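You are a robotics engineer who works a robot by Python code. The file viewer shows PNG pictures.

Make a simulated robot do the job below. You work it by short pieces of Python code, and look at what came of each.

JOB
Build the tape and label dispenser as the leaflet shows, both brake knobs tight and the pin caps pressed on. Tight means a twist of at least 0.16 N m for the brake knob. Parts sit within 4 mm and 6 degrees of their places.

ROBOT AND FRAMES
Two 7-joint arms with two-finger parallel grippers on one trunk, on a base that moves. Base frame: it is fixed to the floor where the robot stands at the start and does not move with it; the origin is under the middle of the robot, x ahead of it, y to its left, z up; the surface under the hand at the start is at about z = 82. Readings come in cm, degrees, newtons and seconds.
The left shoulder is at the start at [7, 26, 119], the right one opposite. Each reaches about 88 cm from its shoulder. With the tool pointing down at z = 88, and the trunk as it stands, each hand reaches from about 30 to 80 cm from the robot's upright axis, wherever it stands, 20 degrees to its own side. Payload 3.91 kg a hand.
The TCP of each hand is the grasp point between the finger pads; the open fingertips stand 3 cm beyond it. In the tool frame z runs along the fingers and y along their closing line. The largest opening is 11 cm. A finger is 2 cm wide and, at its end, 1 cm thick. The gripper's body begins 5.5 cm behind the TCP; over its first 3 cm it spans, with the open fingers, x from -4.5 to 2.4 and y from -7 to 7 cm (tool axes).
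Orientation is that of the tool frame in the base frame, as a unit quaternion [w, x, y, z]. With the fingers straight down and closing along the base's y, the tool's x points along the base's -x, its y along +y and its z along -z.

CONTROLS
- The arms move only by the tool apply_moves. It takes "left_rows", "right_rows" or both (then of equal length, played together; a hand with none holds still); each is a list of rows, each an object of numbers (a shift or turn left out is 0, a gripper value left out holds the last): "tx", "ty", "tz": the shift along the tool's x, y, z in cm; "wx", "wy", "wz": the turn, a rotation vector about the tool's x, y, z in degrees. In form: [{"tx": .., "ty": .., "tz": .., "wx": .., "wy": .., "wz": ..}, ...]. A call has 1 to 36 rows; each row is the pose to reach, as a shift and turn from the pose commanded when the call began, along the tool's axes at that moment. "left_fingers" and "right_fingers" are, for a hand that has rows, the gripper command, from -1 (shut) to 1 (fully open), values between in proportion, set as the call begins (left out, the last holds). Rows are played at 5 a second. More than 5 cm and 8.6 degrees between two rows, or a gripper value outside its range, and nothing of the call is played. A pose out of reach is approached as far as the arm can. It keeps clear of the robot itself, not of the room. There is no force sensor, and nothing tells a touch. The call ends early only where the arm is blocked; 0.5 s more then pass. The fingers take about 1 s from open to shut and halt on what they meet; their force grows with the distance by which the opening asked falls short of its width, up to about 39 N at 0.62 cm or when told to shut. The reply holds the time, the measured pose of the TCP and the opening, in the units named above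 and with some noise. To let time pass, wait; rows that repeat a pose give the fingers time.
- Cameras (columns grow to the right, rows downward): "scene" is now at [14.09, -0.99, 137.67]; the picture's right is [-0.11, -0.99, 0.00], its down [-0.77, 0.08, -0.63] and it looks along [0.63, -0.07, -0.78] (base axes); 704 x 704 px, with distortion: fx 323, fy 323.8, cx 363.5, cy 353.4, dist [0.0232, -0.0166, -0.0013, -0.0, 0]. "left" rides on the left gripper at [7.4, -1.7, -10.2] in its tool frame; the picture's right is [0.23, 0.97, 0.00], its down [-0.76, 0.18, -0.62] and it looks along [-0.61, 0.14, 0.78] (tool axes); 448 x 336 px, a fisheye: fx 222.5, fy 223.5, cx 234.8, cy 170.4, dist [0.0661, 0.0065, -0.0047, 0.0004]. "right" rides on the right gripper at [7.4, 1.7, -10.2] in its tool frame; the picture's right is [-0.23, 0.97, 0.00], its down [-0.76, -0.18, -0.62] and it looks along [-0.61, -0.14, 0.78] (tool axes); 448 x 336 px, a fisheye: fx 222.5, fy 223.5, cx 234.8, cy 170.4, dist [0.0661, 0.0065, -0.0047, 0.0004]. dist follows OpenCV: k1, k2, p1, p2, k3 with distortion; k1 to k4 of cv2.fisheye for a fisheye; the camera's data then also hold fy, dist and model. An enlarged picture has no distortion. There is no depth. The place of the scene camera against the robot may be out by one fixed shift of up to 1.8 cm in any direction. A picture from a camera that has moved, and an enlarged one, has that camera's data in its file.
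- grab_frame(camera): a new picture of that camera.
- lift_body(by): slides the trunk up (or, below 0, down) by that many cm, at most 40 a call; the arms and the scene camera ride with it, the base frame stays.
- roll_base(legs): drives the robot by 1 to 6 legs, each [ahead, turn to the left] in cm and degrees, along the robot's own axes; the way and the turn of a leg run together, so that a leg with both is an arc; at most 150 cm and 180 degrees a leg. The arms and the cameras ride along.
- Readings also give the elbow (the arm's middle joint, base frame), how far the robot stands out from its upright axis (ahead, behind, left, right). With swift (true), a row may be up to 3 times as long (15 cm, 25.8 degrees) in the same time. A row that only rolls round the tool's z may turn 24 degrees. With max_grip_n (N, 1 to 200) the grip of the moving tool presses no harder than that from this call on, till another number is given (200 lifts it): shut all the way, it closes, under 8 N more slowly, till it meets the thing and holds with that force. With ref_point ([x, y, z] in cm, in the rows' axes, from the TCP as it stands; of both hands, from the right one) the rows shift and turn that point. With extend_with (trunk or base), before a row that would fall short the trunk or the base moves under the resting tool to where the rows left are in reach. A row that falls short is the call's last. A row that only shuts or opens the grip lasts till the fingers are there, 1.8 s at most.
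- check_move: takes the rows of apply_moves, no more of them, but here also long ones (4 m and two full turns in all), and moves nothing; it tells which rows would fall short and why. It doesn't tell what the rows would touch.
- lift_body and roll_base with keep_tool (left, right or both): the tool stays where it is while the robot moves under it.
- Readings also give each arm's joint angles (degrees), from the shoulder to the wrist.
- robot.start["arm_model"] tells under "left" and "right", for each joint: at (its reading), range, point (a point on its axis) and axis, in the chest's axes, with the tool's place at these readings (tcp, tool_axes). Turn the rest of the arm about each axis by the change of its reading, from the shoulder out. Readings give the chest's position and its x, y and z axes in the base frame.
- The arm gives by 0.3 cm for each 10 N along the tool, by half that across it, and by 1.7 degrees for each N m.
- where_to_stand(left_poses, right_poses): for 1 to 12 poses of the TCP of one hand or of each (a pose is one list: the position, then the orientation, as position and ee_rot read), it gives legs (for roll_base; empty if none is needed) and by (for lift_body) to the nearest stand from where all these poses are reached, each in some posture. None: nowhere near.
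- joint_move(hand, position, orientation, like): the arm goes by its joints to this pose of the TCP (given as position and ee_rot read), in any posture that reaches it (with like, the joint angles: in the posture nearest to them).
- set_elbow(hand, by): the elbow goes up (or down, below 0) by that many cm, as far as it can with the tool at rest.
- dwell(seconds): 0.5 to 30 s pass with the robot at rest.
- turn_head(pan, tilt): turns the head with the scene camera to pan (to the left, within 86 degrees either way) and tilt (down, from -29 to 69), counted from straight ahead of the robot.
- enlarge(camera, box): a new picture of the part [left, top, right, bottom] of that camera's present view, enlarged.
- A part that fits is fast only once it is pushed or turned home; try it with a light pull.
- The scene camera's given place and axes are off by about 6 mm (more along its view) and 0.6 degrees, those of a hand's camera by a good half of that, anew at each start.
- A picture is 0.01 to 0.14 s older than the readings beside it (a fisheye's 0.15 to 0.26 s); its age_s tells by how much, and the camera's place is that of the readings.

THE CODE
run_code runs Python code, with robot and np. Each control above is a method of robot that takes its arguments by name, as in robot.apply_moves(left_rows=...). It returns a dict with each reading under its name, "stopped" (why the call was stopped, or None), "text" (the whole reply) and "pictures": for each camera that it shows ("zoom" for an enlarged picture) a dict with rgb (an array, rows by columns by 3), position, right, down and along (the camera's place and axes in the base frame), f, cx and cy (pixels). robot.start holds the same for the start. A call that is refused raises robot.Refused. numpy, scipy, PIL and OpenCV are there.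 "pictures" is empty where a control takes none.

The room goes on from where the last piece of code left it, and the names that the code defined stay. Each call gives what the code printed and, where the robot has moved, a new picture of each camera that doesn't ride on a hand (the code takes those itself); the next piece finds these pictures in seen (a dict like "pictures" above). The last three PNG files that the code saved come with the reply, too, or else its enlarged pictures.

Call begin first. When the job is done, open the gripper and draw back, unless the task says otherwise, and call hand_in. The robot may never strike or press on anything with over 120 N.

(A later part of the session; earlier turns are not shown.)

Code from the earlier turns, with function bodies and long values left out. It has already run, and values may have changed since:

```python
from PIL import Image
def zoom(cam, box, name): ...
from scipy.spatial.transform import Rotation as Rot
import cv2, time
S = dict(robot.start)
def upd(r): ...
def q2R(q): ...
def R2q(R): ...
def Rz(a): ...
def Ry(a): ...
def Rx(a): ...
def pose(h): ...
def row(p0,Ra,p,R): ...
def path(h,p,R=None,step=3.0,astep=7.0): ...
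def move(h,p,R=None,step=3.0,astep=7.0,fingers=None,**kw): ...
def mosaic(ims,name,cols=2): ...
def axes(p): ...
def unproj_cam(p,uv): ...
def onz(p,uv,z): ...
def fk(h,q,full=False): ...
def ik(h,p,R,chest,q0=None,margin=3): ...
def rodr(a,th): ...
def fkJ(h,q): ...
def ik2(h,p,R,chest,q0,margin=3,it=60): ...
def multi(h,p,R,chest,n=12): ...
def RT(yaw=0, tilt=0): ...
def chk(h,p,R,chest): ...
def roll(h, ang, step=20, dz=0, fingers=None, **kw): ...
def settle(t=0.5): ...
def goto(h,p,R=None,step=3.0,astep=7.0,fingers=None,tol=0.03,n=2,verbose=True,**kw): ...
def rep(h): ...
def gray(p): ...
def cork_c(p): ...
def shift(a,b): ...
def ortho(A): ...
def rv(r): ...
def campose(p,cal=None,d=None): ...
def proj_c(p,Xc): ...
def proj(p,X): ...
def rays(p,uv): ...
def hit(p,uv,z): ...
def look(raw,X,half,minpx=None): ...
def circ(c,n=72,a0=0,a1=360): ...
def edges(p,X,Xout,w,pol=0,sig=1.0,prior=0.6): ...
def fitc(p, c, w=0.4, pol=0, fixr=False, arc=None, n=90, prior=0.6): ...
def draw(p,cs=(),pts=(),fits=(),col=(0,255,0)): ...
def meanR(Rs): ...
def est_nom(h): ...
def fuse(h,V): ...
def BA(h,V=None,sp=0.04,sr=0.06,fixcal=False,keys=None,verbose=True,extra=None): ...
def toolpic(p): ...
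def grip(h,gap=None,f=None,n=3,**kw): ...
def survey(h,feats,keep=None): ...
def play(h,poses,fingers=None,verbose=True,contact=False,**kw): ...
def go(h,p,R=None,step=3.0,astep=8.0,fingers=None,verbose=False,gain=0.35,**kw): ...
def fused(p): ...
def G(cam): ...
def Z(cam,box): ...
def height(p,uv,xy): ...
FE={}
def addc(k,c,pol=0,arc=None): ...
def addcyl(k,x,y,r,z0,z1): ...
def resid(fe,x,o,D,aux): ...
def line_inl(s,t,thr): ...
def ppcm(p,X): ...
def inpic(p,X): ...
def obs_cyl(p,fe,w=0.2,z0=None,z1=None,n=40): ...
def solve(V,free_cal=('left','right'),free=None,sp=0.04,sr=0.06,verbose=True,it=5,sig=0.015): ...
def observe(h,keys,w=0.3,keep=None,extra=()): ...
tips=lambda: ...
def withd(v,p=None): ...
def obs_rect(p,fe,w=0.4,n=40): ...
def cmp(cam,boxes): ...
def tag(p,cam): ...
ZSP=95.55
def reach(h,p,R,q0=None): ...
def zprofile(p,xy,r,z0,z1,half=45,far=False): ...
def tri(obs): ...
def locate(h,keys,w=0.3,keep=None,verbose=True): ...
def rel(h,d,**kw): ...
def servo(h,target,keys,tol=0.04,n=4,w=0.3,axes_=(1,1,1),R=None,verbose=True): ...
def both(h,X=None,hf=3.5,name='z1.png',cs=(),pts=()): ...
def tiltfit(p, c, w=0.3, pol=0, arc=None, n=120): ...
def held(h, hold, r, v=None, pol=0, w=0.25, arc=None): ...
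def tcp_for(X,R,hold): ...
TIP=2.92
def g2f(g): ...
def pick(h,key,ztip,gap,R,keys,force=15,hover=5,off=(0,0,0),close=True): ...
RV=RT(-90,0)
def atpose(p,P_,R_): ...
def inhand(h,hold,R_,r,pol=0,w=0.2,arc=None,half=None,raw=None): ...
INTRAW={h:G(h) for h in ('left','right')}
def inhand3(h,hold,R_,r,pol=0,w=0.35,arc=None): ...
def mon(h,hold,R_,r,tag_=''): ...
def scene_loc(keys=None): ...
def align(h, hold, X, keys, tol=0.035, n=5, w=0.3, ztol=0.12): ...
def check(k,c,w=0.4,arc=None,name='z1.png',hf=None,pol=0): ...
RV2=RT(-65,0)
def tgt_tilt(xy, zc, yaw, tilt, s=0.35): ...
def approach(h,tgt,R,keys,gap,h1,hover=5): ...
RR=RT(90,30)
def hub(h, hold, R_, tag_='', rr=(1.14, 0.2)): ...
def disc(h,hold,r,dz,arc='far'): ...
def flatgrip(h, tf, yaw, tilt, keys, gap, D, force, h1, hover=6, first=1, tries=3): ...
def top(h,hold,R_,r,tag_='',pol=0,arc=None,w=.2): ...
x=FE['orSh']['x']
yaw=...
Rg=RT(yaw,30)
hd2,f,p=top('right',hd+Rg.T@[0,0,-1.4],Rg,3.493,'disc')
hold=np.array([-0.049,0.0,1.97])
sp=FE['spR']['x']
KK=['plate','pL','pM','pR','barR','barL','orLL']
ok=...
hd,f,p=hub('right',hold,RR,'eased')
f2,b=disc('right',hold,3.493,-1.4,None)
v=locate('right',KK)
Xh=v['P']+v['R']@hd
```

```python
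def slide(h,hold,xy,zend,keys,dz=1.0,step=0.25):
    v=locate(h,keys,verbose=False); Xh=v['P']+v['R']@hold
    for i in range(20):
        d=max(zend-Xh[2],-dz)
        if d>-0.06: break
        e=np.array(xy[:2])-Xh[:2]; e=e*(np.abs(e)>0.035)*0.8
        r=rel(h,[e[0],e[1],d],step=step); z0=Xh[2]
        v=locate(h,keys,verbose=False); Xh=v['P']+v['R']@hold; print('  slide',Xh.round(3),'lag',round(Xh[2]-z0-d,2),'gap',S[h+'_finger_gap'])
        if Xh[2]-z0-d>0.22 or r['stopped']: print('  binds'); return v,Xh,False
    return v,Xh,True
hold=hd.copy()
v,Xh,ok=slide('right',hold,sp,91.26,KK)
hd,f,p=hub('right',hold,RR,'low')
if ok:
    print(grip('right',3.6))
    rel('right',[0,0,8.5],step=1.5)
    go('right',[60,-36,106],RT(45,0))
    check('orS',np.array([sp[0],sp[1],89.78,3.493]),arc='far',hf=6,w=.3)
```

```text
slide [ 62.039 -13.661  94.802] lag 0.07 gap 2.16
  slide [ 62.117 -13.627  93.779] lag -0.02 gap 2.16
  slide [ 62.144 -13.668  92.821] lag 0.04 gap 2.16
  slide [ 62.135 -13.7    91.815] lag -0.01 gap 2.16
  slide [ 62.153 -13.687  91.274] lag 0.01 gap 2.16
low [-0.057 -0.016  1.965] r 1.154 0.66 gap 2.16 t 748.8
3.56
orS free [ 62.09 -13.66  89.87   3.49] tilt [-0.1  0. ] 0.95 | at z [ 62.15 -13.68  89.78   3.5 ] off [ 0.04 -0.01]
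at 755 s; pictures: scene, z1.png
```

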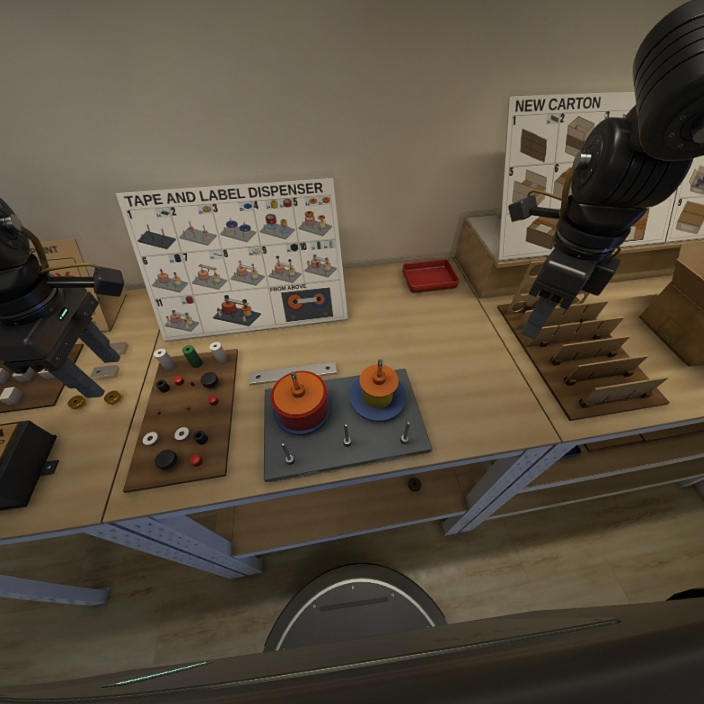

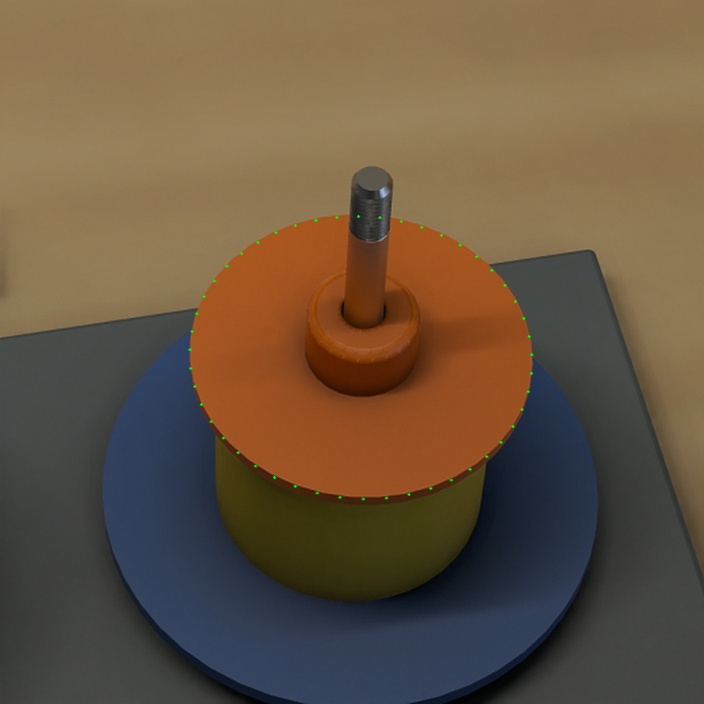

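```python
addc('orSR',[62.15,-13.68,89.78,3.495],0,'far')
go('right',[58,-46,112],RT(0))
def vt(x,ztip): return lambda y: np.array([x[0],x[1],ztip+TIP])
x=FE['spaB']['x']
go('left',[58,20,96],RV2)
v,yaw=flatgrip('left',vt(x,83.3),-64,0,['spaB','spaBh','whB','capC','capB','whA','barL','pL'],2.8,1.8,8,2.0,first=-1,tries=2,hover=6)
Rg=RT(yaw,0); hold=v['R'].T@(x[:3]-v['P']); print(hold.round(3))
hd,f,p=top('left',hold,Rg,.465,'closed',1,w=.12)
rel('left',[0,0,1.6],step=0.4); hd,f,p=top('left',hd,Rg,.465,'lift',1,w=.12)
settle(2); rel('left',[0,0,1]); rel('left',[0,0,-1]); hd,f,p=top('left',hd,Rg,.465,'down',1,w=.12)
hd2,f2,p2=top('left',hd,Rg,.896,'outer',0,w=.12)
mosaic([draw(p,fits=[f]),draw(p2,fits=[f2])],'z1.png')
```

```text
servo e [-0.078 -0.008 -0.032] +- [0.016 0.015 0.013] ['spaB', 'spaBh', 'capB']
  servo e [0.085 0.029 0.017] +- [0.015 0.014 0.011] ['spaB', 'spaBh', 'capB']
  servo e [-0.042  0.041  0.021] +- [0.015 0.014 0.012] ['spaB', 'spaBh', 'capB']
yaw -64 gap 1.67 flat 1.66
[-0.054  0.026  1.305]
closed [-0.123  0.022  1.305] r 0.484 0.7 gap 1.67 t 770.4
lift [-0.129  0.015  1.305] r 0.483 0.67 gap 1.67 t 772.1
down [-0.127  0.022  1.305] r 0.483 0.66 gap 1.67 t 776.4
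outer [-0.082  0.029  1.305] r 0.879 0.72 gap 1.67 t 776.4
at 776 s; pictures: scene, z1.png
```

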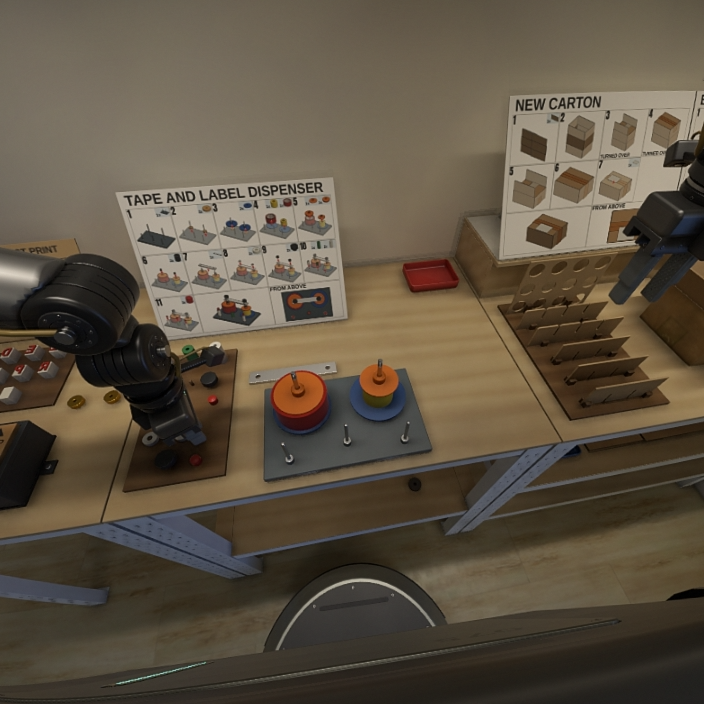

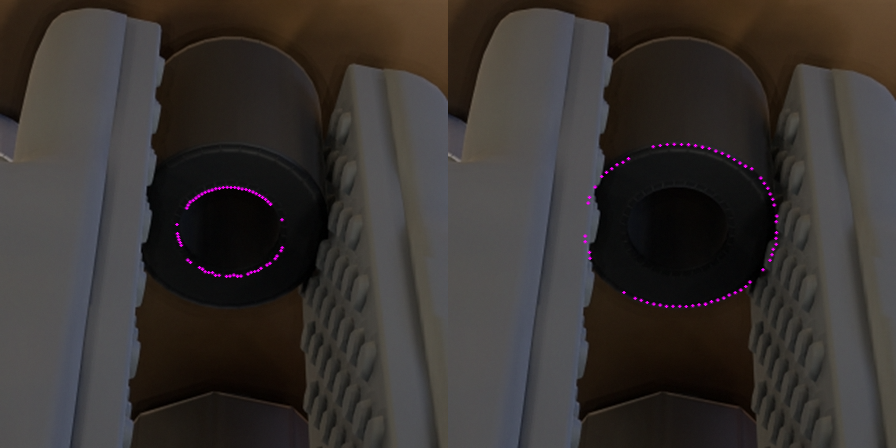

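```python
def rim(h,hold,R_,r,L_,arcw=60,w=.15):
    # bottom rim, the arc that faces the camera; radius fixed
    raw=atpose(INTRAW[h],np.zeros(3),R_); X=R_@hold-[0,0,L_]; p=atpose(look(raw,X,r+.6),np.zeros(3),R_); o=campose(p)[0]
    az=np.degrees(np.arctan2(o[1]-X[1],o[0]-X[0])); f=fitc(p,[*X,r],w,0,fixr=True,arc=(az-arcw,az+arcw))
    hd=R_.T@(f['c'][:3]+[0,0,L_]); print('rim',hd.round(3),round(f['frac'],2)); return hd,f,p
hb,f,p=rim('left',hd2,Rg,.89,2.0)
hold=(hb+hd2)/2; print(hold); Image.fromarray(draw(p,fits=[f])).save('z2.png')
KL=['plate','pL','pM','pR','barR','barL','orLL','orSR']
def thread(h,hold,sp,L_,zend,Rg,Rp,keys,start,mon_,ztop=ZSP,zhigh=None,tol=0.05):
    zhigh=zhigh or ZSP+L_+1.8
    go(h,tcp_for([start[0],start[1],zhigh],Rg,hold),Rg,step=1.5)
    r=go(h,tcp_for([sp[0],sp[1],zhigh],Rp,hold),Rp,step=1.5,astep=5,verbose=True)
    if r['stopped'] or not mon_('over'): return None,None,False
    X=[sp[0],sp[1],ztop+L_+0.35]
    go(h,tcp_for(X,Rp,hold),Rp,step=0.8)
    v,e=align(h,hold,X,keys,tol=tol)
    if np.abs(e[:2]).max()>0.08: return v,None,False
    v,Xh,ok=slide(h,hold,sp,zend,keys,dz=0.8)
    return v,Xh,mon_('down') and ok
def mk_mon(h,ref,R_,r,pol=0,w=.12,arc=None):
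    def m(t):
        hd,f,p=top(h,ref,R_,r,t,pol,arc,w); m.p=p; m.f=f; return np.abs(hd-ref).max()<0.1 and f['frac']>0.4
    return m
sp=FE['spL']['x']; m=mk_mon('left',hd2,RV,.896)
v,Xh,ok=thread('left',hold,sp,2.0,93.26,Rg,RV,KL,x,m); print(ok)
a,b=both('left',None,3)
```

```text
rim [-0.081  0.005  1.305] 0.93
[-0.08178412  0.01690184  1.30488856]
left at [ 61.24   0.55 100.63] err [ 0.11 -0.07 -0.02] rot [-0.  -0.3  0.3] gap 1.67 j [ 117    7 -111  109  -65   19  -79] t 782.8
over [-0.092  0.009  1.305] r 0.893 0.72 gap 1.67 t 782.8
  align e [-0.02   0.075 -0.005] +- [0.015 0.014 0.009] ['plate', 'pL', 'pM', 'barR', 'barL', 'orLL']
  align e [0.039 0.009 0.037] +- [0.014 0.014 0.009] ['plate', 'pL', 'pM', 'barR', 'barL', 'orLL']
  slide [61.148  0.619 97.058] lag -0.01 gap 1.64
  slide [61.169  0.694 96.341] lag 0.08 gap 1.64
  slide [61.106  0.731 95.489] lag -0.05 gap 1.64
  slide [61.144  0.731 94.684] lag -0.0 gap 1.64
  slide [61.105  0.708 93.868] lag -0.02 gap 1.64
  slide [61.087  0.722 93.296] lag 0.04 gap 1.64
down [-0.094  0.009  1.305] r 0.891 0.74 gap 1.64 t 795.0
True
at 795 s; pictures: scene, z2.png, z1.png
```

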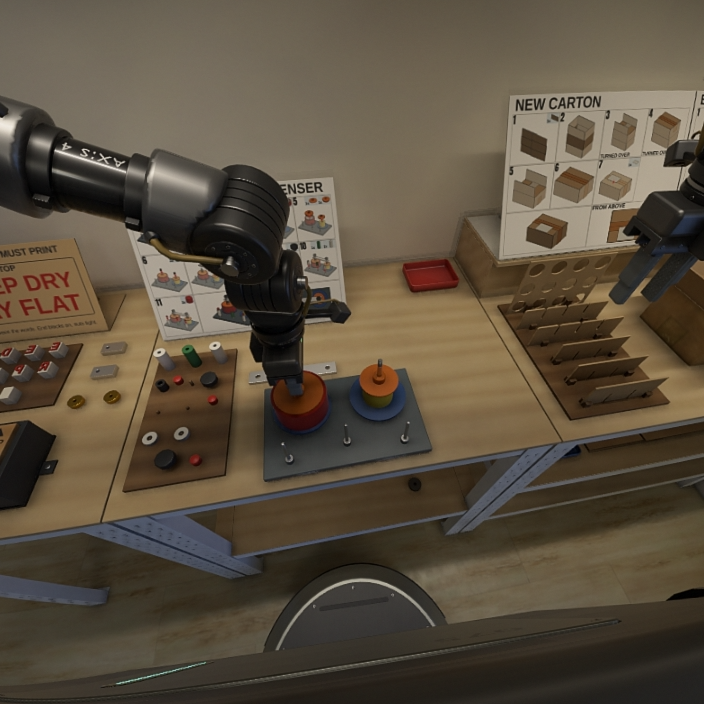

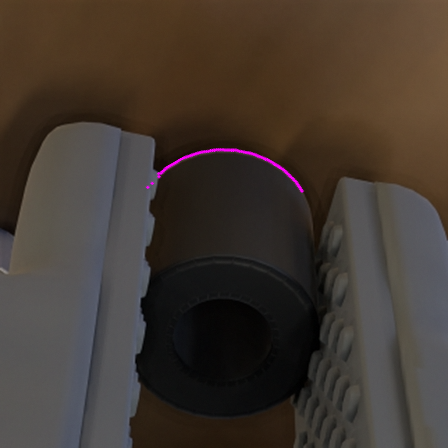

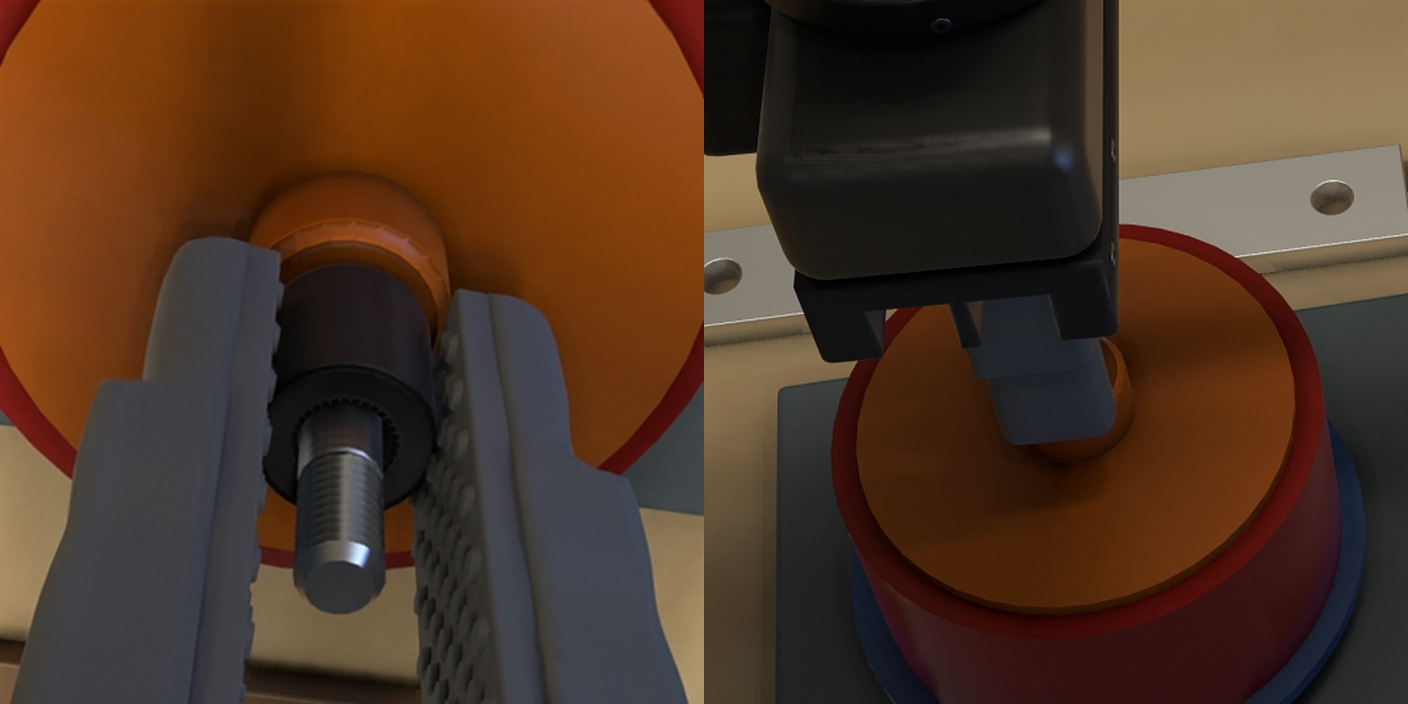

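```python
print(grip('left',3.0)); rel('left',[0,0,6.5],step=1.5)
x=FE['spaA']['x']
go('left',[69,27,100],RV2)
check('spacerL',np.array([sp[0],sp[1],93.18,.896]),arc='far',hf=3,w=.2,name='z2.png')
v,yaw=flatgrip('left',vt(x,83.3),-64,0,['spaA','capA','capB','whA','whB','rolB','rolBh','rolC','rolCh'],2.8,1.8,8,2.0,first=-1,tries=2,hover=7)
Rg=RT(yaw,0); hold=v['R'].T@(x[:3]-v['P']); print(hold.round(3))
hd2,f2,p2=top('left',hold,Rg,.896,'closed',0,w=.12)
rel('left',[0,0,1.6],step=0.4); settle(2); rel('left',[0,0,1]); rel('left',[0,0,-1])
hd3,f2,p2=top('left',hd2,Rg,.896,'outer',0,w=.12); hb,f,p=rim('left',hd3,Rg,.89,2.0)
ok=np.abs(hd3-hd2).max()<0.06 and np.abs(hb-hd3).max()<0.06
if ok:
    hold=(hb+hd3)/2; sp=FE['spR']['x']; m=mk_mon('left',hd3,RV,.896)
    v,Xh,ok=thread('left',hold,sp,2.0,93.26,Rg,RV,KL,x,m)
print(ok)
a,b=both('left',None,3)
```

```text
3.04
spacerL free [61.2   0.78 93.06  0.9 ] tilt [-0.2  0.6] 0.86 | at z [61.11  0.76 93.18  0.89] off [-0.01  0.06]
  servo e [-0.08   0.174  0.027] +- [0.008 0.009 0.01 ] ['spaA', 'capA', 'capB', 'whA', 'whB', 'rolB', 'rolBh']
  servo e [-0.016 -0.035 -0.061] +- [0.009 0.009 0.01 ] ['spaA', 'capA', 'capB', 'whA', 'whB', 'rolB', 'rolBh']
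  servo e [-0.045  0.002 -0.04 ] +- [0.007 0.008 0.009] ['spaA', 'capA', 'capB', 'whA', 'whB', 'rolB', 'rolBh']
yaw -64 gap 1.64 flat 1.66
[-0.03   0.043  1.375]
closed [-0.043  0.01   1.375] r 0.878 0.72 gap 1.64 t 812.6
outer [-0.023  0.016  1.375] r 0.901 0.73 gap 1.64 t 818.6
rim [-0.012  0.011  1.375] 0.9
left at [ 62.11 -13.76 100.83] err [-0.01 -0.08  0.11] rot [-0.1  0.1 -0.1] gap 1.64 j [ 114  -14 -108   83  -69   26  -82] t 828.3
over [-0.045  0.005  1.375] r 0.876 0.76 gap 1.64 t 828.3
  align e [-0.096  0.104 -0.091] +- [0.014 0.016 0.012] ['plate', 'pM', 'pR', 'barR', 'orSR']
  align e [-0.06  -0.06   0.075] +- [0.014 0.016 0.012] ['plate', 'pM', 'pR', 'barR', 'orSR']
  align e [ 0.008 -0.032 -0.011] +- [0.014 0.017 0.012] ['plate', 'pR', 'barR', 'orSR']
  slide [ 62.063 -13.704  97.107] lag -0.01 gap 1.64
  slide [ 62.122 -13.67   96.326] lag 0.02 gap 1.64
  slide [ 62.164 -13.646  95.557] lag 0.03 gap 1.64
  slide [ 62.1   -13.598  94.759] lag 0.0 gap 1.64
  slide [ 62.075 -13.672  93.937] lag -0.02 gap 1.64
  slide [ 62.093 -13.698  93.304] lag 0.04 gap 1.64
down [-0.048  0.01   1.375] r 0.877 0.69 gap 1.64 t 841.2
True
at 841 s; pictures: scene, z2.png, z1.png
```

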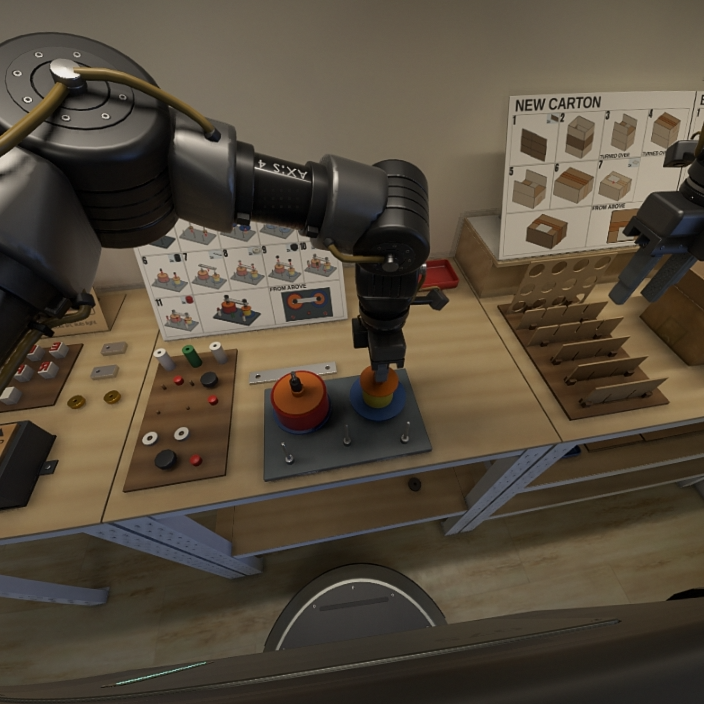

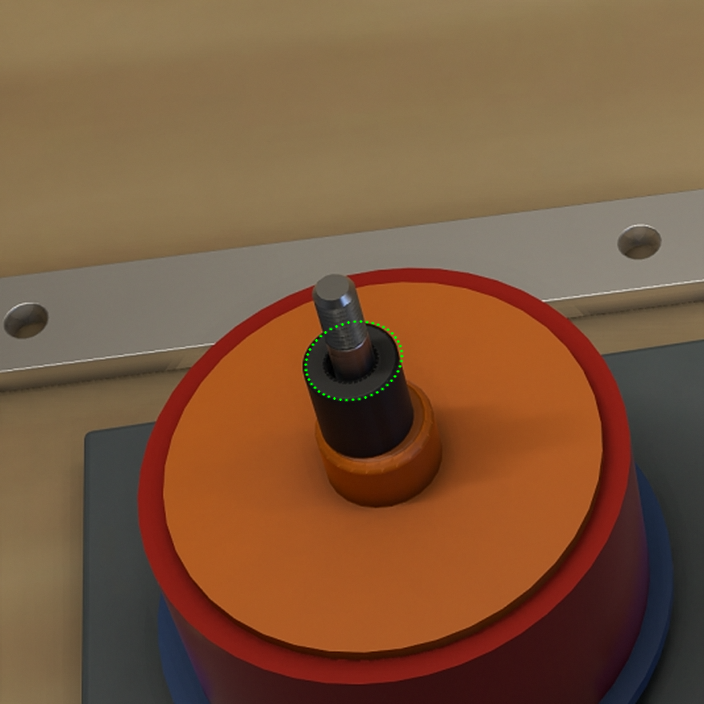

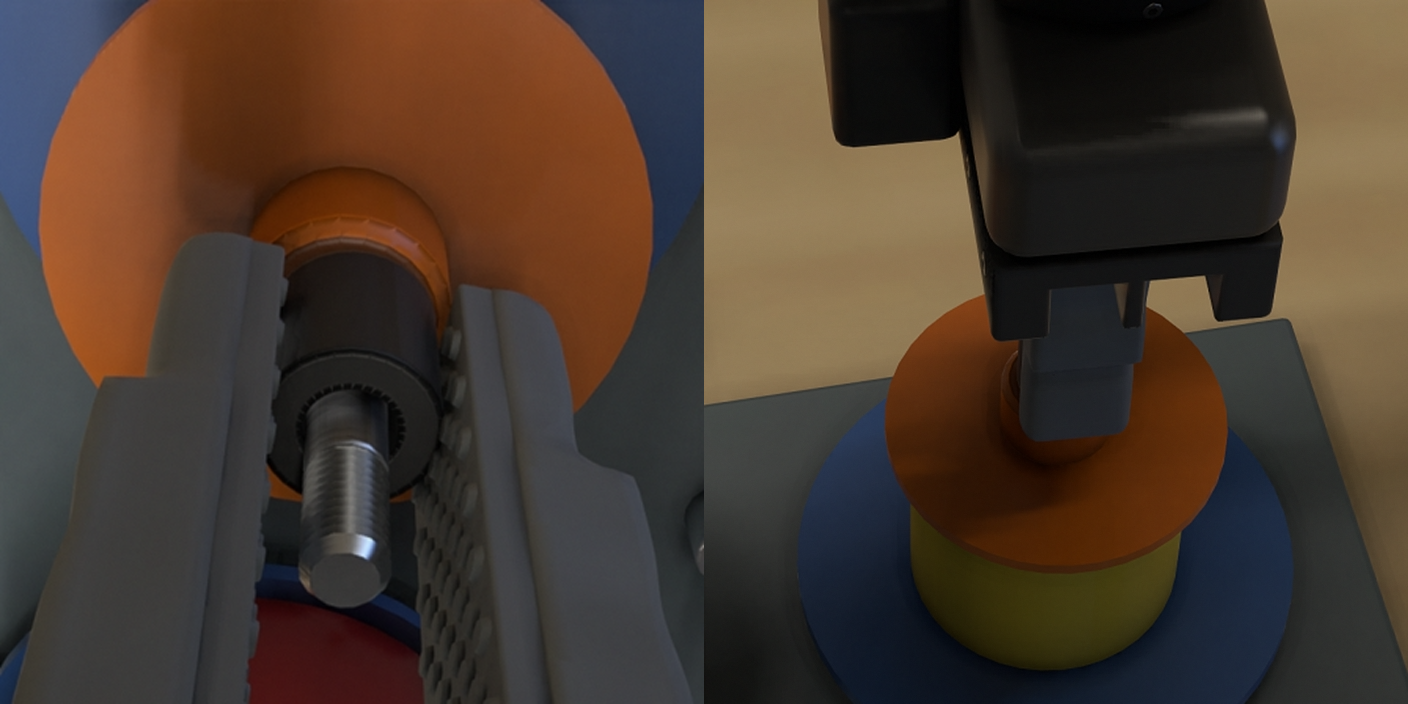

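```python
print(grip('left',3.0)); rel('left',[0,0,6.5],step=1.5)
bl,br=FE['barL']['x'],FE['barR']['x']; bc=(bl[:3]+br[:3])/2
byaw=np.degrees(np.arctan2(br[1]-bl[1],br[0]-bl[0])); print(bc,byaw)
Rb=RT(byaw,0)
go('left',[bc[0],bc[1],100.5],Rb)
check('spacerR',np.array([sp[0],sp[1],93.18,.896]),arc='far',hf=3,w=.2,name='z2.png')
go('left',[bc[0],bc[1],90],Rb,fingers=g2f(3.7),step=1.5,verbose=True)
v=locate('left',['barL','barR','plate','spR','orSR'])
q=withd(v); a=withd(v,look(q,bc+[0,-3,0],5)); u=(br[:2]-bl[:2])/14.4; nn=np.array([-u[1],u[0]])
ts=np.linspace(2,6,20)
for sg in (1,-1):
    X=np.c_[bc[:2]+ts[:,None]*u+sg*nn*1.4,np.full(20,82.88)]; e,ok,b_=edges(a,X,X+np.r_[sg*nn*.05,0],10); print(sg,np.round((hit(a,e,82.88)[:,:2]-bc[:2])@nn,2))
b=look(G('scene'),[66,2,90],9); mosaic([cv2.resize(a['rgb'],(704,704)),b['rgb']],'z1.png')
```

```text
3.01
[70.7536431   2.92409836 82.87766641] -87.29725137798471
spacerR free [ 62.05 -13.71  93.24   0.9 ] tilt [ 0.1 -1.6] 0.84 | at z [ 62.11 -13.73  93.18   0.89] off [-0.   -0.06]
left at [70.72  2.86 89.91] err [-0.03 -0.06 -0.09] rot [-0.   0.   0.1] gap 3.69 j [ 104    5 -121   85  -61   16  -97] t 849.4
  loc [70.784  2.824 89.914] d [ 0.06 -0.01 -0.04] +- [0.017 0.017 0.017] {'barL': 0.008, 'barR': 0.011}
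1 [1.38 1.37 1.37 1.38 1.37 1.37 1.38 1.37 1.38 1.37 1.37 1.37 1.37 1.37
 1.37 1.36 1.37 1.37 1.36 1.37]
-1 [-1.36 -1.36 -1.36 -1.36 -1.36 -1.36 -1.37 -1.36 -1.37 -1.36 -1.36 -1.36
 -1.36 -1.36 -1.36 -1.36 -1.36 -1.36 -1.36 -1.36]
at 849 s; pictures: scene, z2.png, z1.png
```

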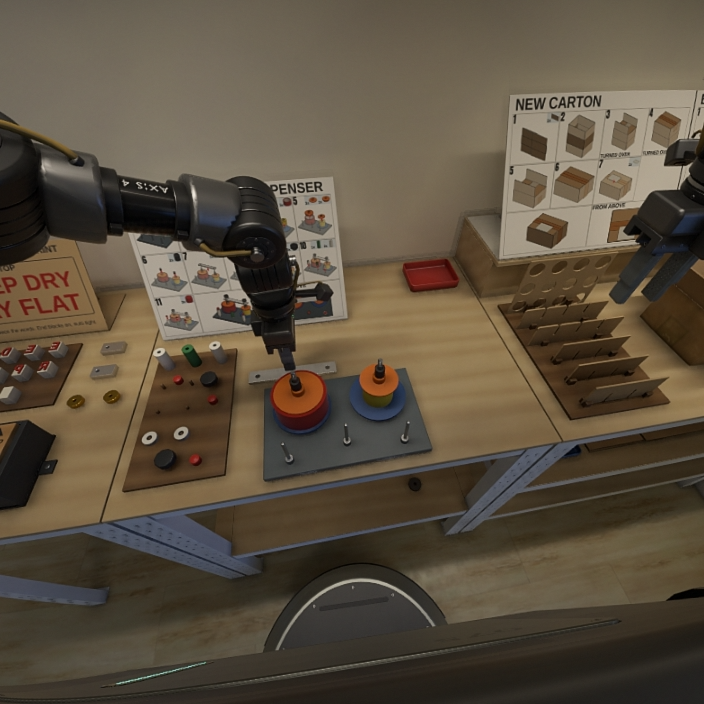

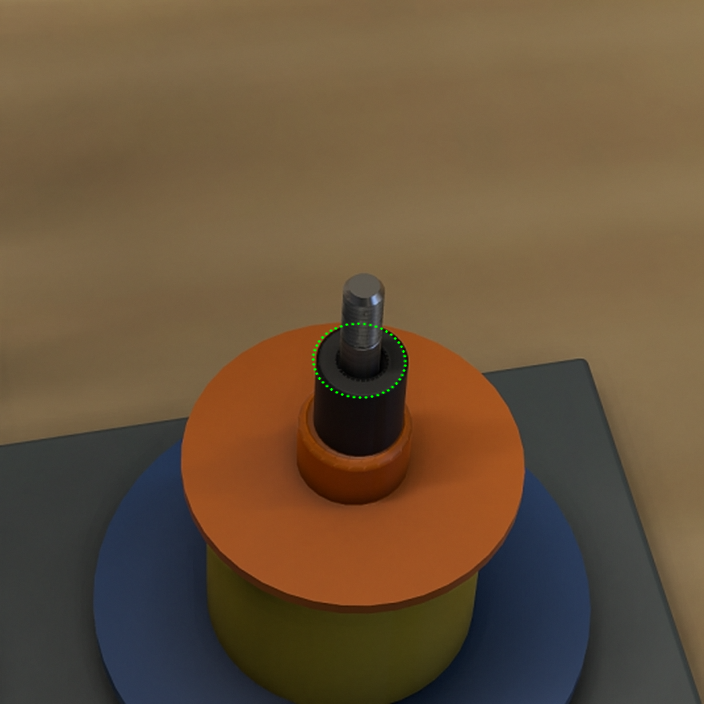

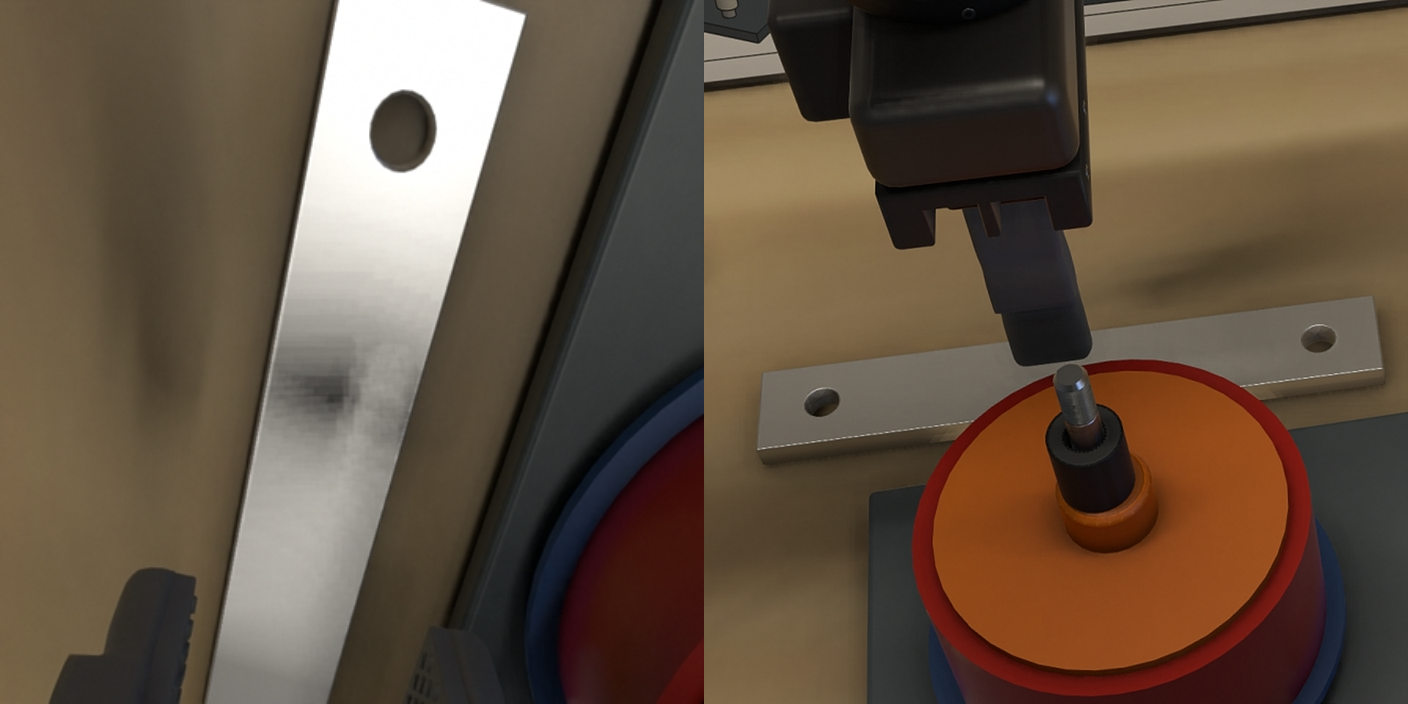

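```python
tgt=np.array([bc[0],bc[1],82.08+0.08+TIP]); KB=['barL','barR','plate','orSR','blueR','pM']
rel('left',tgt+[0,0,1.2]-v['P'],step=0.8)
v=servo('left',tgt+[0,0,1.2],KB,tol=0.1)
rel('left',tgt-v['P'],step=0.4)
v=servo('left',tgt,KB,tol=0.07,n=2)
print(grip('left',f=-1,max_grip_n=22))
hold=v['R'].T@(bc-v['P']); print(hold.round(3))
def barhand(hold,R_):
    raw=atpose(INTRAW['left'],np.zeros(3),R_); X=R_@(hold+[7.2,0,0]); p=atpose(look(raw,X,1.5),np.zeros(3),R_); f=fitc(p,[*X,.51],.2,0); hR=R_.T@f['c'][:3]
    out=[]; ims=[draw(p,fits=[f])]
    for t0,t1 in ((1.5,7),(-6,-1.5)):
        p=atpose(look(raw,R_@(hold+[(t0+t1)/2,0,0]),3),np.zeros(3),R_); ts=np.linspace(t0,t1,30); ys=[]
        for sg in (1,-1):
            X=(hold+np.c_[ts,np.full(30,sg*1.37),np.zeros(30)])@R_.T; e,ok,b_=edges(p,X,X+R_@[0,sg*.05,0],6); ok&=inpic(p,X)
            if ok.sum()<6: continue
            Q=hit(p,e[ok],X[0,2])@R_; inl=line_inl(Q[:,1],Q[:,0],0.012); out.append((sg,np.polyfit(Q[inl,0],Q[inl,1],1).round(4).tolist(),int(inl.sum()))); ys.append(dict(e=e[ok][inl]))
        ims.append(draw(p,fits=ys))
    print('hole',hR.round(3),f['c'][3].round(3),f['frac'],out,'gap',S['left_finger_gap']); return hR,out,ims
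hR,out,ims=barhand(hold,Rb)
rel('left',[0,0,1.0],step=0.3); settle(2); hR,out,ims=barhand(hold,Rb)
mosaic(ims,'z1.png',3)
```

```text
servo e [ 0.095  0.053 -0.074] +- [0.015 0.014 0.016] ['barL', 'barR']
  servo e [-0.097 -0.046  0.021] +- [0.015 0.014 0.041] ['barR']
  servo e [ 0.009 -0.034  0.073] +- [0.015 0.014 0.041] ['barR']
  servo e [-0.021 -0.034 -0.076] +- [0.015 0.014 0.041] ['barR']
2.72
[0.036 0.023 2.278]
hole [7.219 0.025 2.278] 0.525 1.0 [(1, [-0.003, 1.4068], 30), (-1, [0.0133, -1.4222], 27), (1, [0.0038, 1.4071], 29), (-1, [-0.0246, -1.4104], 17)] gap 2.72
hole [7.219 0.024 2.278] 0.525 1.0 [(1, [-0.003, 1.406], 30), (-1, [0.001, -1.4025], 19), (1, [0.002, 1.3975], 29), (-1, [-0.0259, -1.4179], 17)] gap 2.72
at 861 s; pictures: scene, z1.png
```

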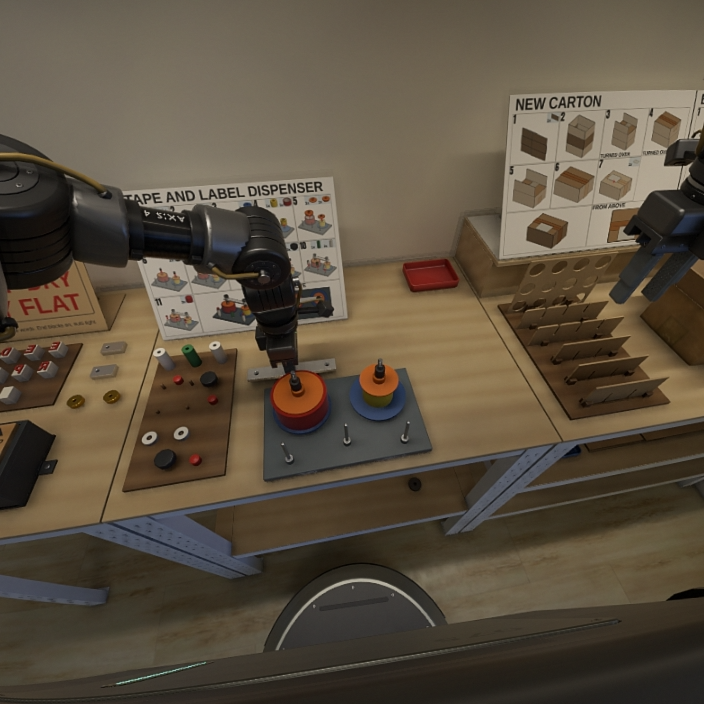

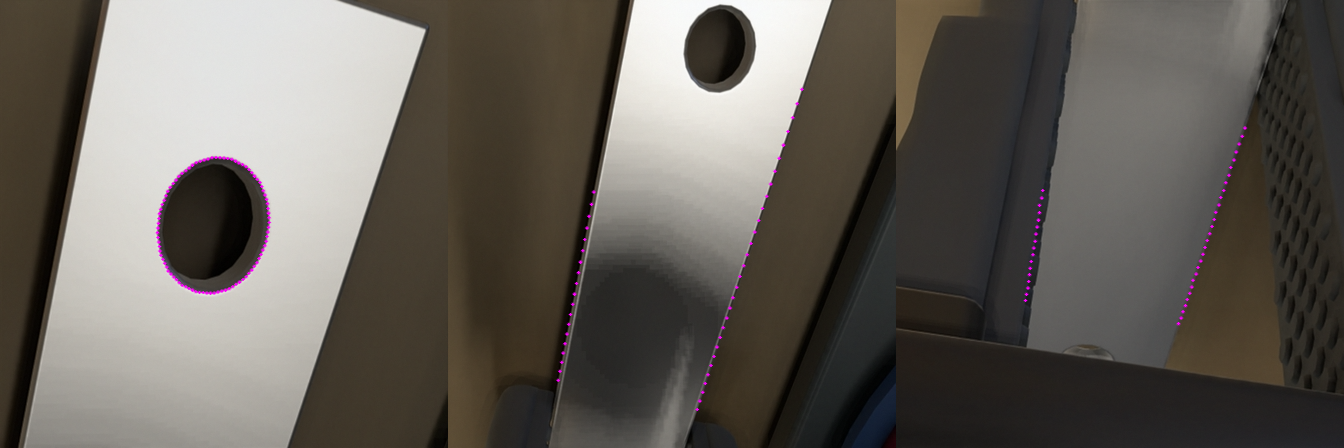

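```python
hold=np.array([0.02,0.02,2.28]); sL,sR=FE['spL']['x'],FE['spR']['x']; scn=(sL[:2]+sR[:2])/2
syaw=np.degrees(np.arctan2(sR[1]-sL[1],sR[0]-sL[0])); Rs=RT(syaw,0); KL2=['plate','pL','pM','pR','orLL','orSR','blueR','blueL']
go('left',tcp_for([bc[0],bc[1],98.3],Rb,hold),Rb,step=1.2)
go('left',tcp_for([*scn,98.3],Rs,hold),Rs,step=1.2,verbose=True)
hR,out,ims=barhand(hold,Rs)
X=[*scn,ZSP+0.8+0.4]
go('left',tcp_for(X,Rs,hold),Rs,step=0.6)
v,e=align('left',hold,X,KL2,tol=0.05)
print('rot err',Rot.from_matrix(v['R']@Rs.T).as_rotvec(degrees=True).round(2),np.degrees(v['cov'][3:]).round(2))
SK=['pL','pM','pR','capB','capC','whB','whA','orLL','orSR','rolCh','plate']
vs=scene_loc(); ims=[]
for s_,sg in ((sL,-1),(sR,1)):
    Xh=v['P']+v['R']@(hold+[sg*7.2,0,0]); b=withd(vs,look(withd(vs),Xh,2)); f=fitc(b,[*Xh,.51],.2,0); print('pred',(Xh-[*s_[:2],0]).round(3),'scene',(f['c'][:2]-s_[:2]).round(3),f['c'][3].round(3),f['frac']); ims.append(draw(b,fits=[f]))
a=withd(v,look(withd(v),[*sR[:2],96.7],1.2)); ims.append(cv2.resize(draw(a,cs=[[*sR[:2],ZSP,.28]]),(704,704)))
mosaic(ims,'z1.png',3)
```

```text
left at [ 61.67  -6.56 100.65] err [ 0.04 -0.1   0.07] rot [-0.1 -0.1 -0.1] gap 2.72 j [ 114   -2 -107   98  -69   21  -76] t 867.4
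hole [7.22  0.021 2.28 ] 0.524 1.0 [(1, [-0.0029, 1.4084], 30), (-1, [0.0016, -1.4074], 20), (1, [0.002, 1.4102], 29), (-1, [-0.0235, -1.408], 22)] gap 2.72
  align e [-0.085  0.001 -0.1  ] +- [0.02  0.02  0.017] ['plate', 'pM', 'pR']
  align e [-0.017  0.012  0.062] +- [0.02  0.02  0.017] ['plate', 'pM', 'pR']
rot err [-0.21 -0.01 -0.17] [0.05 0.04 0.03]
pred [ 3.8000e-02 -1.0000e-02  9.6661e+01] scene [0.059 0.005] 0.5 1.0
pred [-5.0000e-03 -1.4000e-02  9.6714e+01] scene [ 0.046 -0.015] 0.495 0.8777777777777778
at 870 s; pictures: scene
```

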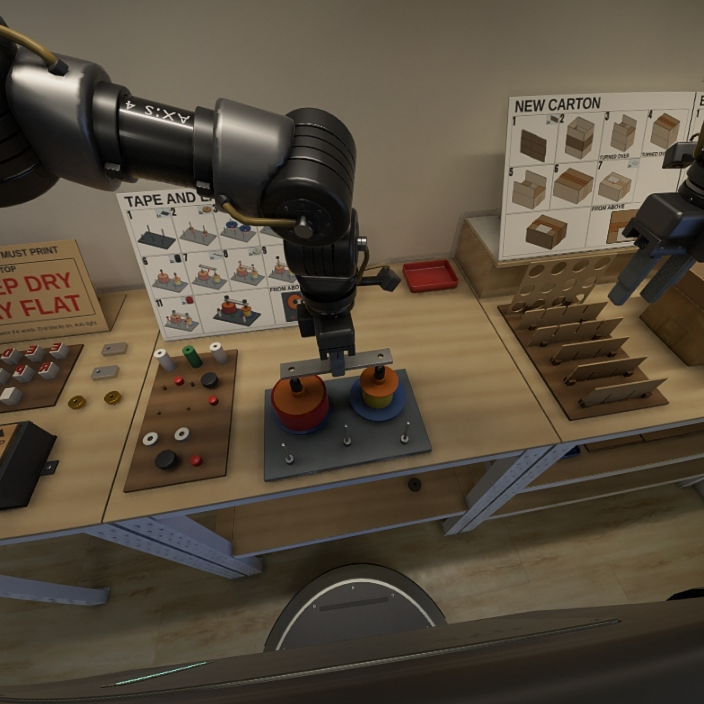

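```python
v,Xh,ok=slide('left',hold,scn,94.04,KL2,dz=0.8); print(ok)
hR,out,ims=barhand(hold,Rs)
b=look(G('scene'),[*scn,94],9); mosaic([cv2.resize(ims[0],(704,704)),b['rgb']],'z1.png')
```

```text
slide [61.602 -6.452 95.92 ] lag 0.03 gap 2.72
  slide [61.615 -6.495 95.097] lag -0.02 gap 2.72
  slide [61.637 -6.493 94.29 ] lag -0.01 gap 2.72
  slide [61.561 -6.526 94.055] lag 0.01 gap 2.72
True
hole [7.217 0.023 2.28 ] 0.527 0.9111111111111111 [(1, [-0.003, 1.4066], 30), (-1, [0.0014, -1.4066], 23), (1, [0.0002, 1.4069], 29), (-1, [-0.0233, -1.4067], 21)] gap 2.72
at 876 s; pictures: scene, z1.png
```

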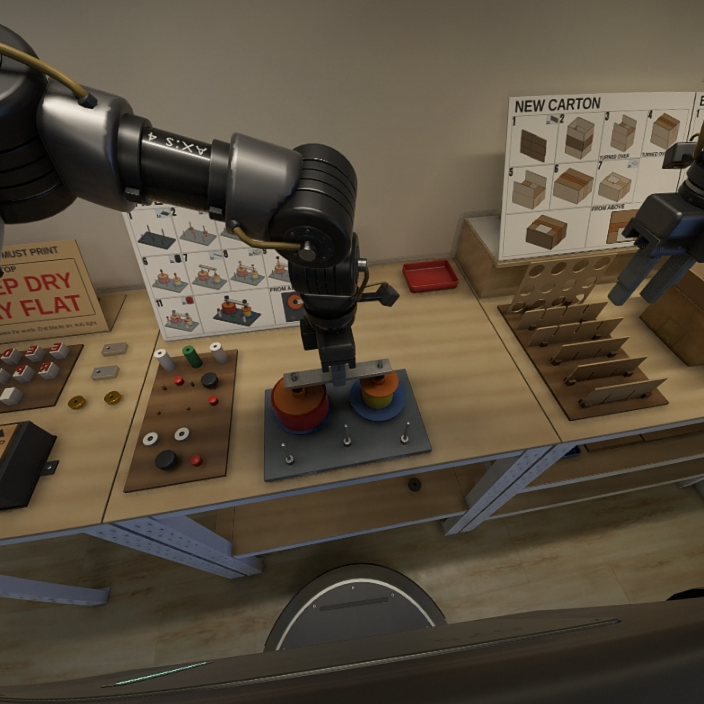

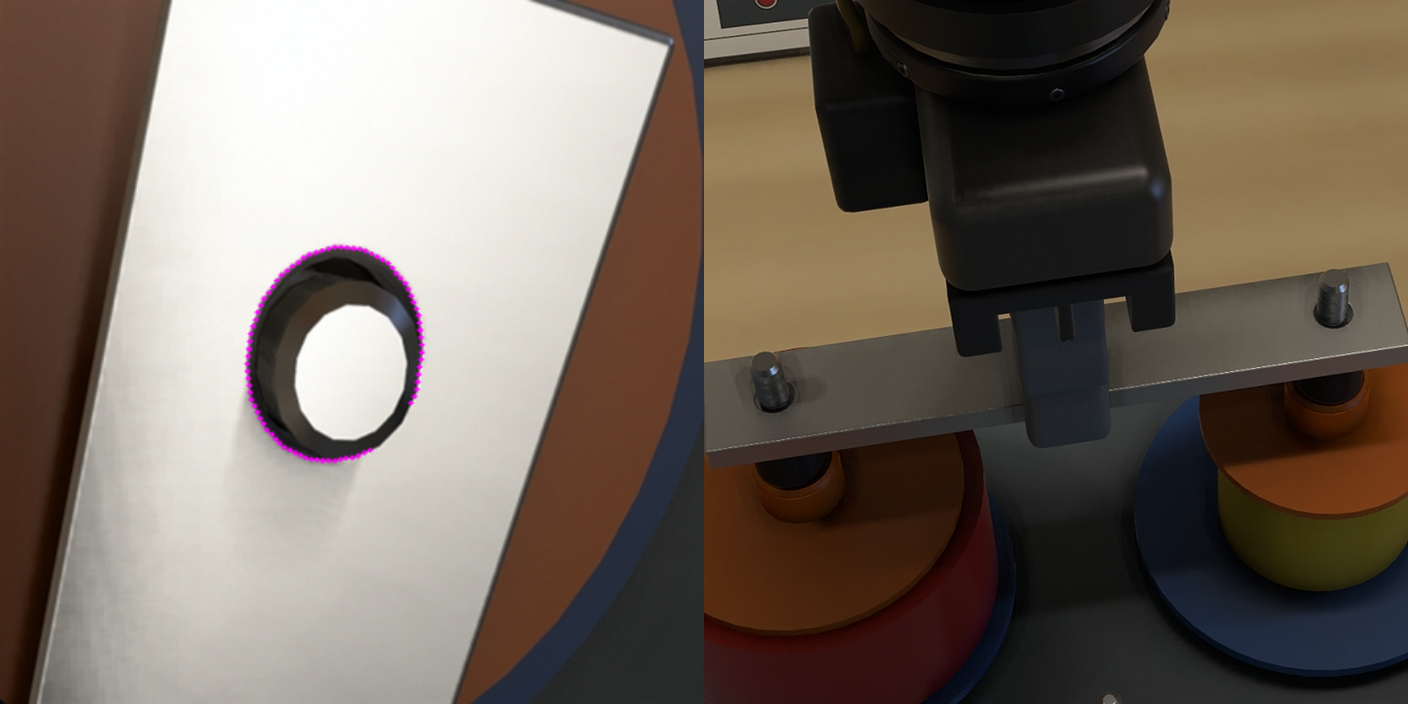

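```python
print(grip('left',4.0)); rel('left',[0,0,5],step=1.5)
x=FE['whB']['x']
go('left',[59,22,100],RV2,fingers=g2f(3.3))
vs=scene_loc(); b=withd(vs,look(withd(vs),[*scn,94],9)); Image.fromarray(draw(b,cs=[[*sL[:2],93.98,.51],[*sR[:2],93.98,.51]])).save('z2.png')
v,yaw=flatgrip('left',vt(x,82.93),-64,0,['whB','whA','capC','capB','capA','pL'],3.3,2.4,7,1.2,first=-1,tries=2,hover=6)
Rg=RT(yaw,0); hold=v['R'].T@(x[:3]-v['P']); print(hold.round(3))
hd2,f2,p2=top('left',hold,Rg,1.2,'closed',-1,w=.12)
rel('left',[0,0,1.3],step=0.4); settle(2); rel('left',[0,0,1]); rel('left',[0,0,-1])
hd3,f2,p2=top('left',hd2,Rg,1.2,'outer',-1,w=.12); hb,f,p=rim('left',hd3,Rg,1.19,0.8)
ok=np.abs(hd3-hd2).max()<0.06 and np.abs(hb-hd3).max()<0.06
if ok:
    hold=(hb+hd3)/2; sp=sL; m=mk_mon('left',hd3,RV,1.2,-1)
    v,Xh,ok=thread('left',hold,sp,0.8,94.86,Rg,RV,KL2,x,m)
print(ok)
a,b=both('left',None,3)
```

```text
4.06
  servo e [ 0.037  0.006 -0.039] +- [0.013 0.013 0.008] ['whB', 'capC', 'capB', 'capA']
  servo e [-0.079  0.032  0.004] +- [0.012 0.012 0.008] ['whB', 'capC', 'capB', 'capA']
  servo e [0.007 0.01  0.023] +- [0.012 0.012 0.008] ['whB', 'capC', 'capB', 'capA']
yaw -64 gap 2.19 flat 2.22
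[-0.007 -0.004  2.142]
closed [-0.044  0.015  2.142] r 1.214 0.7 gap 2.19 t 890.1
outer [-0.041  0.013  2.142] r 1.214 0.69 gap 2.19 t 896.1
rim [-0.042  0.009  2.142] 0.97
left at [ 61.07   0.61 100.33] err [-0.06 -0.05  0.04] rot [0.2 0.1 0.2] gap 2.19 j [ 115    7 -110  109  -67   19  -79] t 903.0
over [-0.007  0.005  2.142] r 1.184 0.53 gap 2.19 t 903.0
  align e [-0.143  0.108  0.035] +- [0.017 0.018 0.012] ['plate', 'pL', 'pM', 'orLL']
  align e [0.005 0.029 0.064] +- [0.017 0.018 0.012] ['plate', 'pL', 'pM', 'orLL']
  slide [61.139  0.715 95.877] lag 0.03 gap 2.19
  slide [61.126  0.739 95.08 ] lag 0.0 gap 2.19
  slide [61.132  0.727 94.836] lag -0.02 gap 2.19
down [-0.039  0.005  2.142] r 1.21 0.63 gap 2.19 t 909.9
True
at 910 s; pictures: scene, z2.png, z1.png
```

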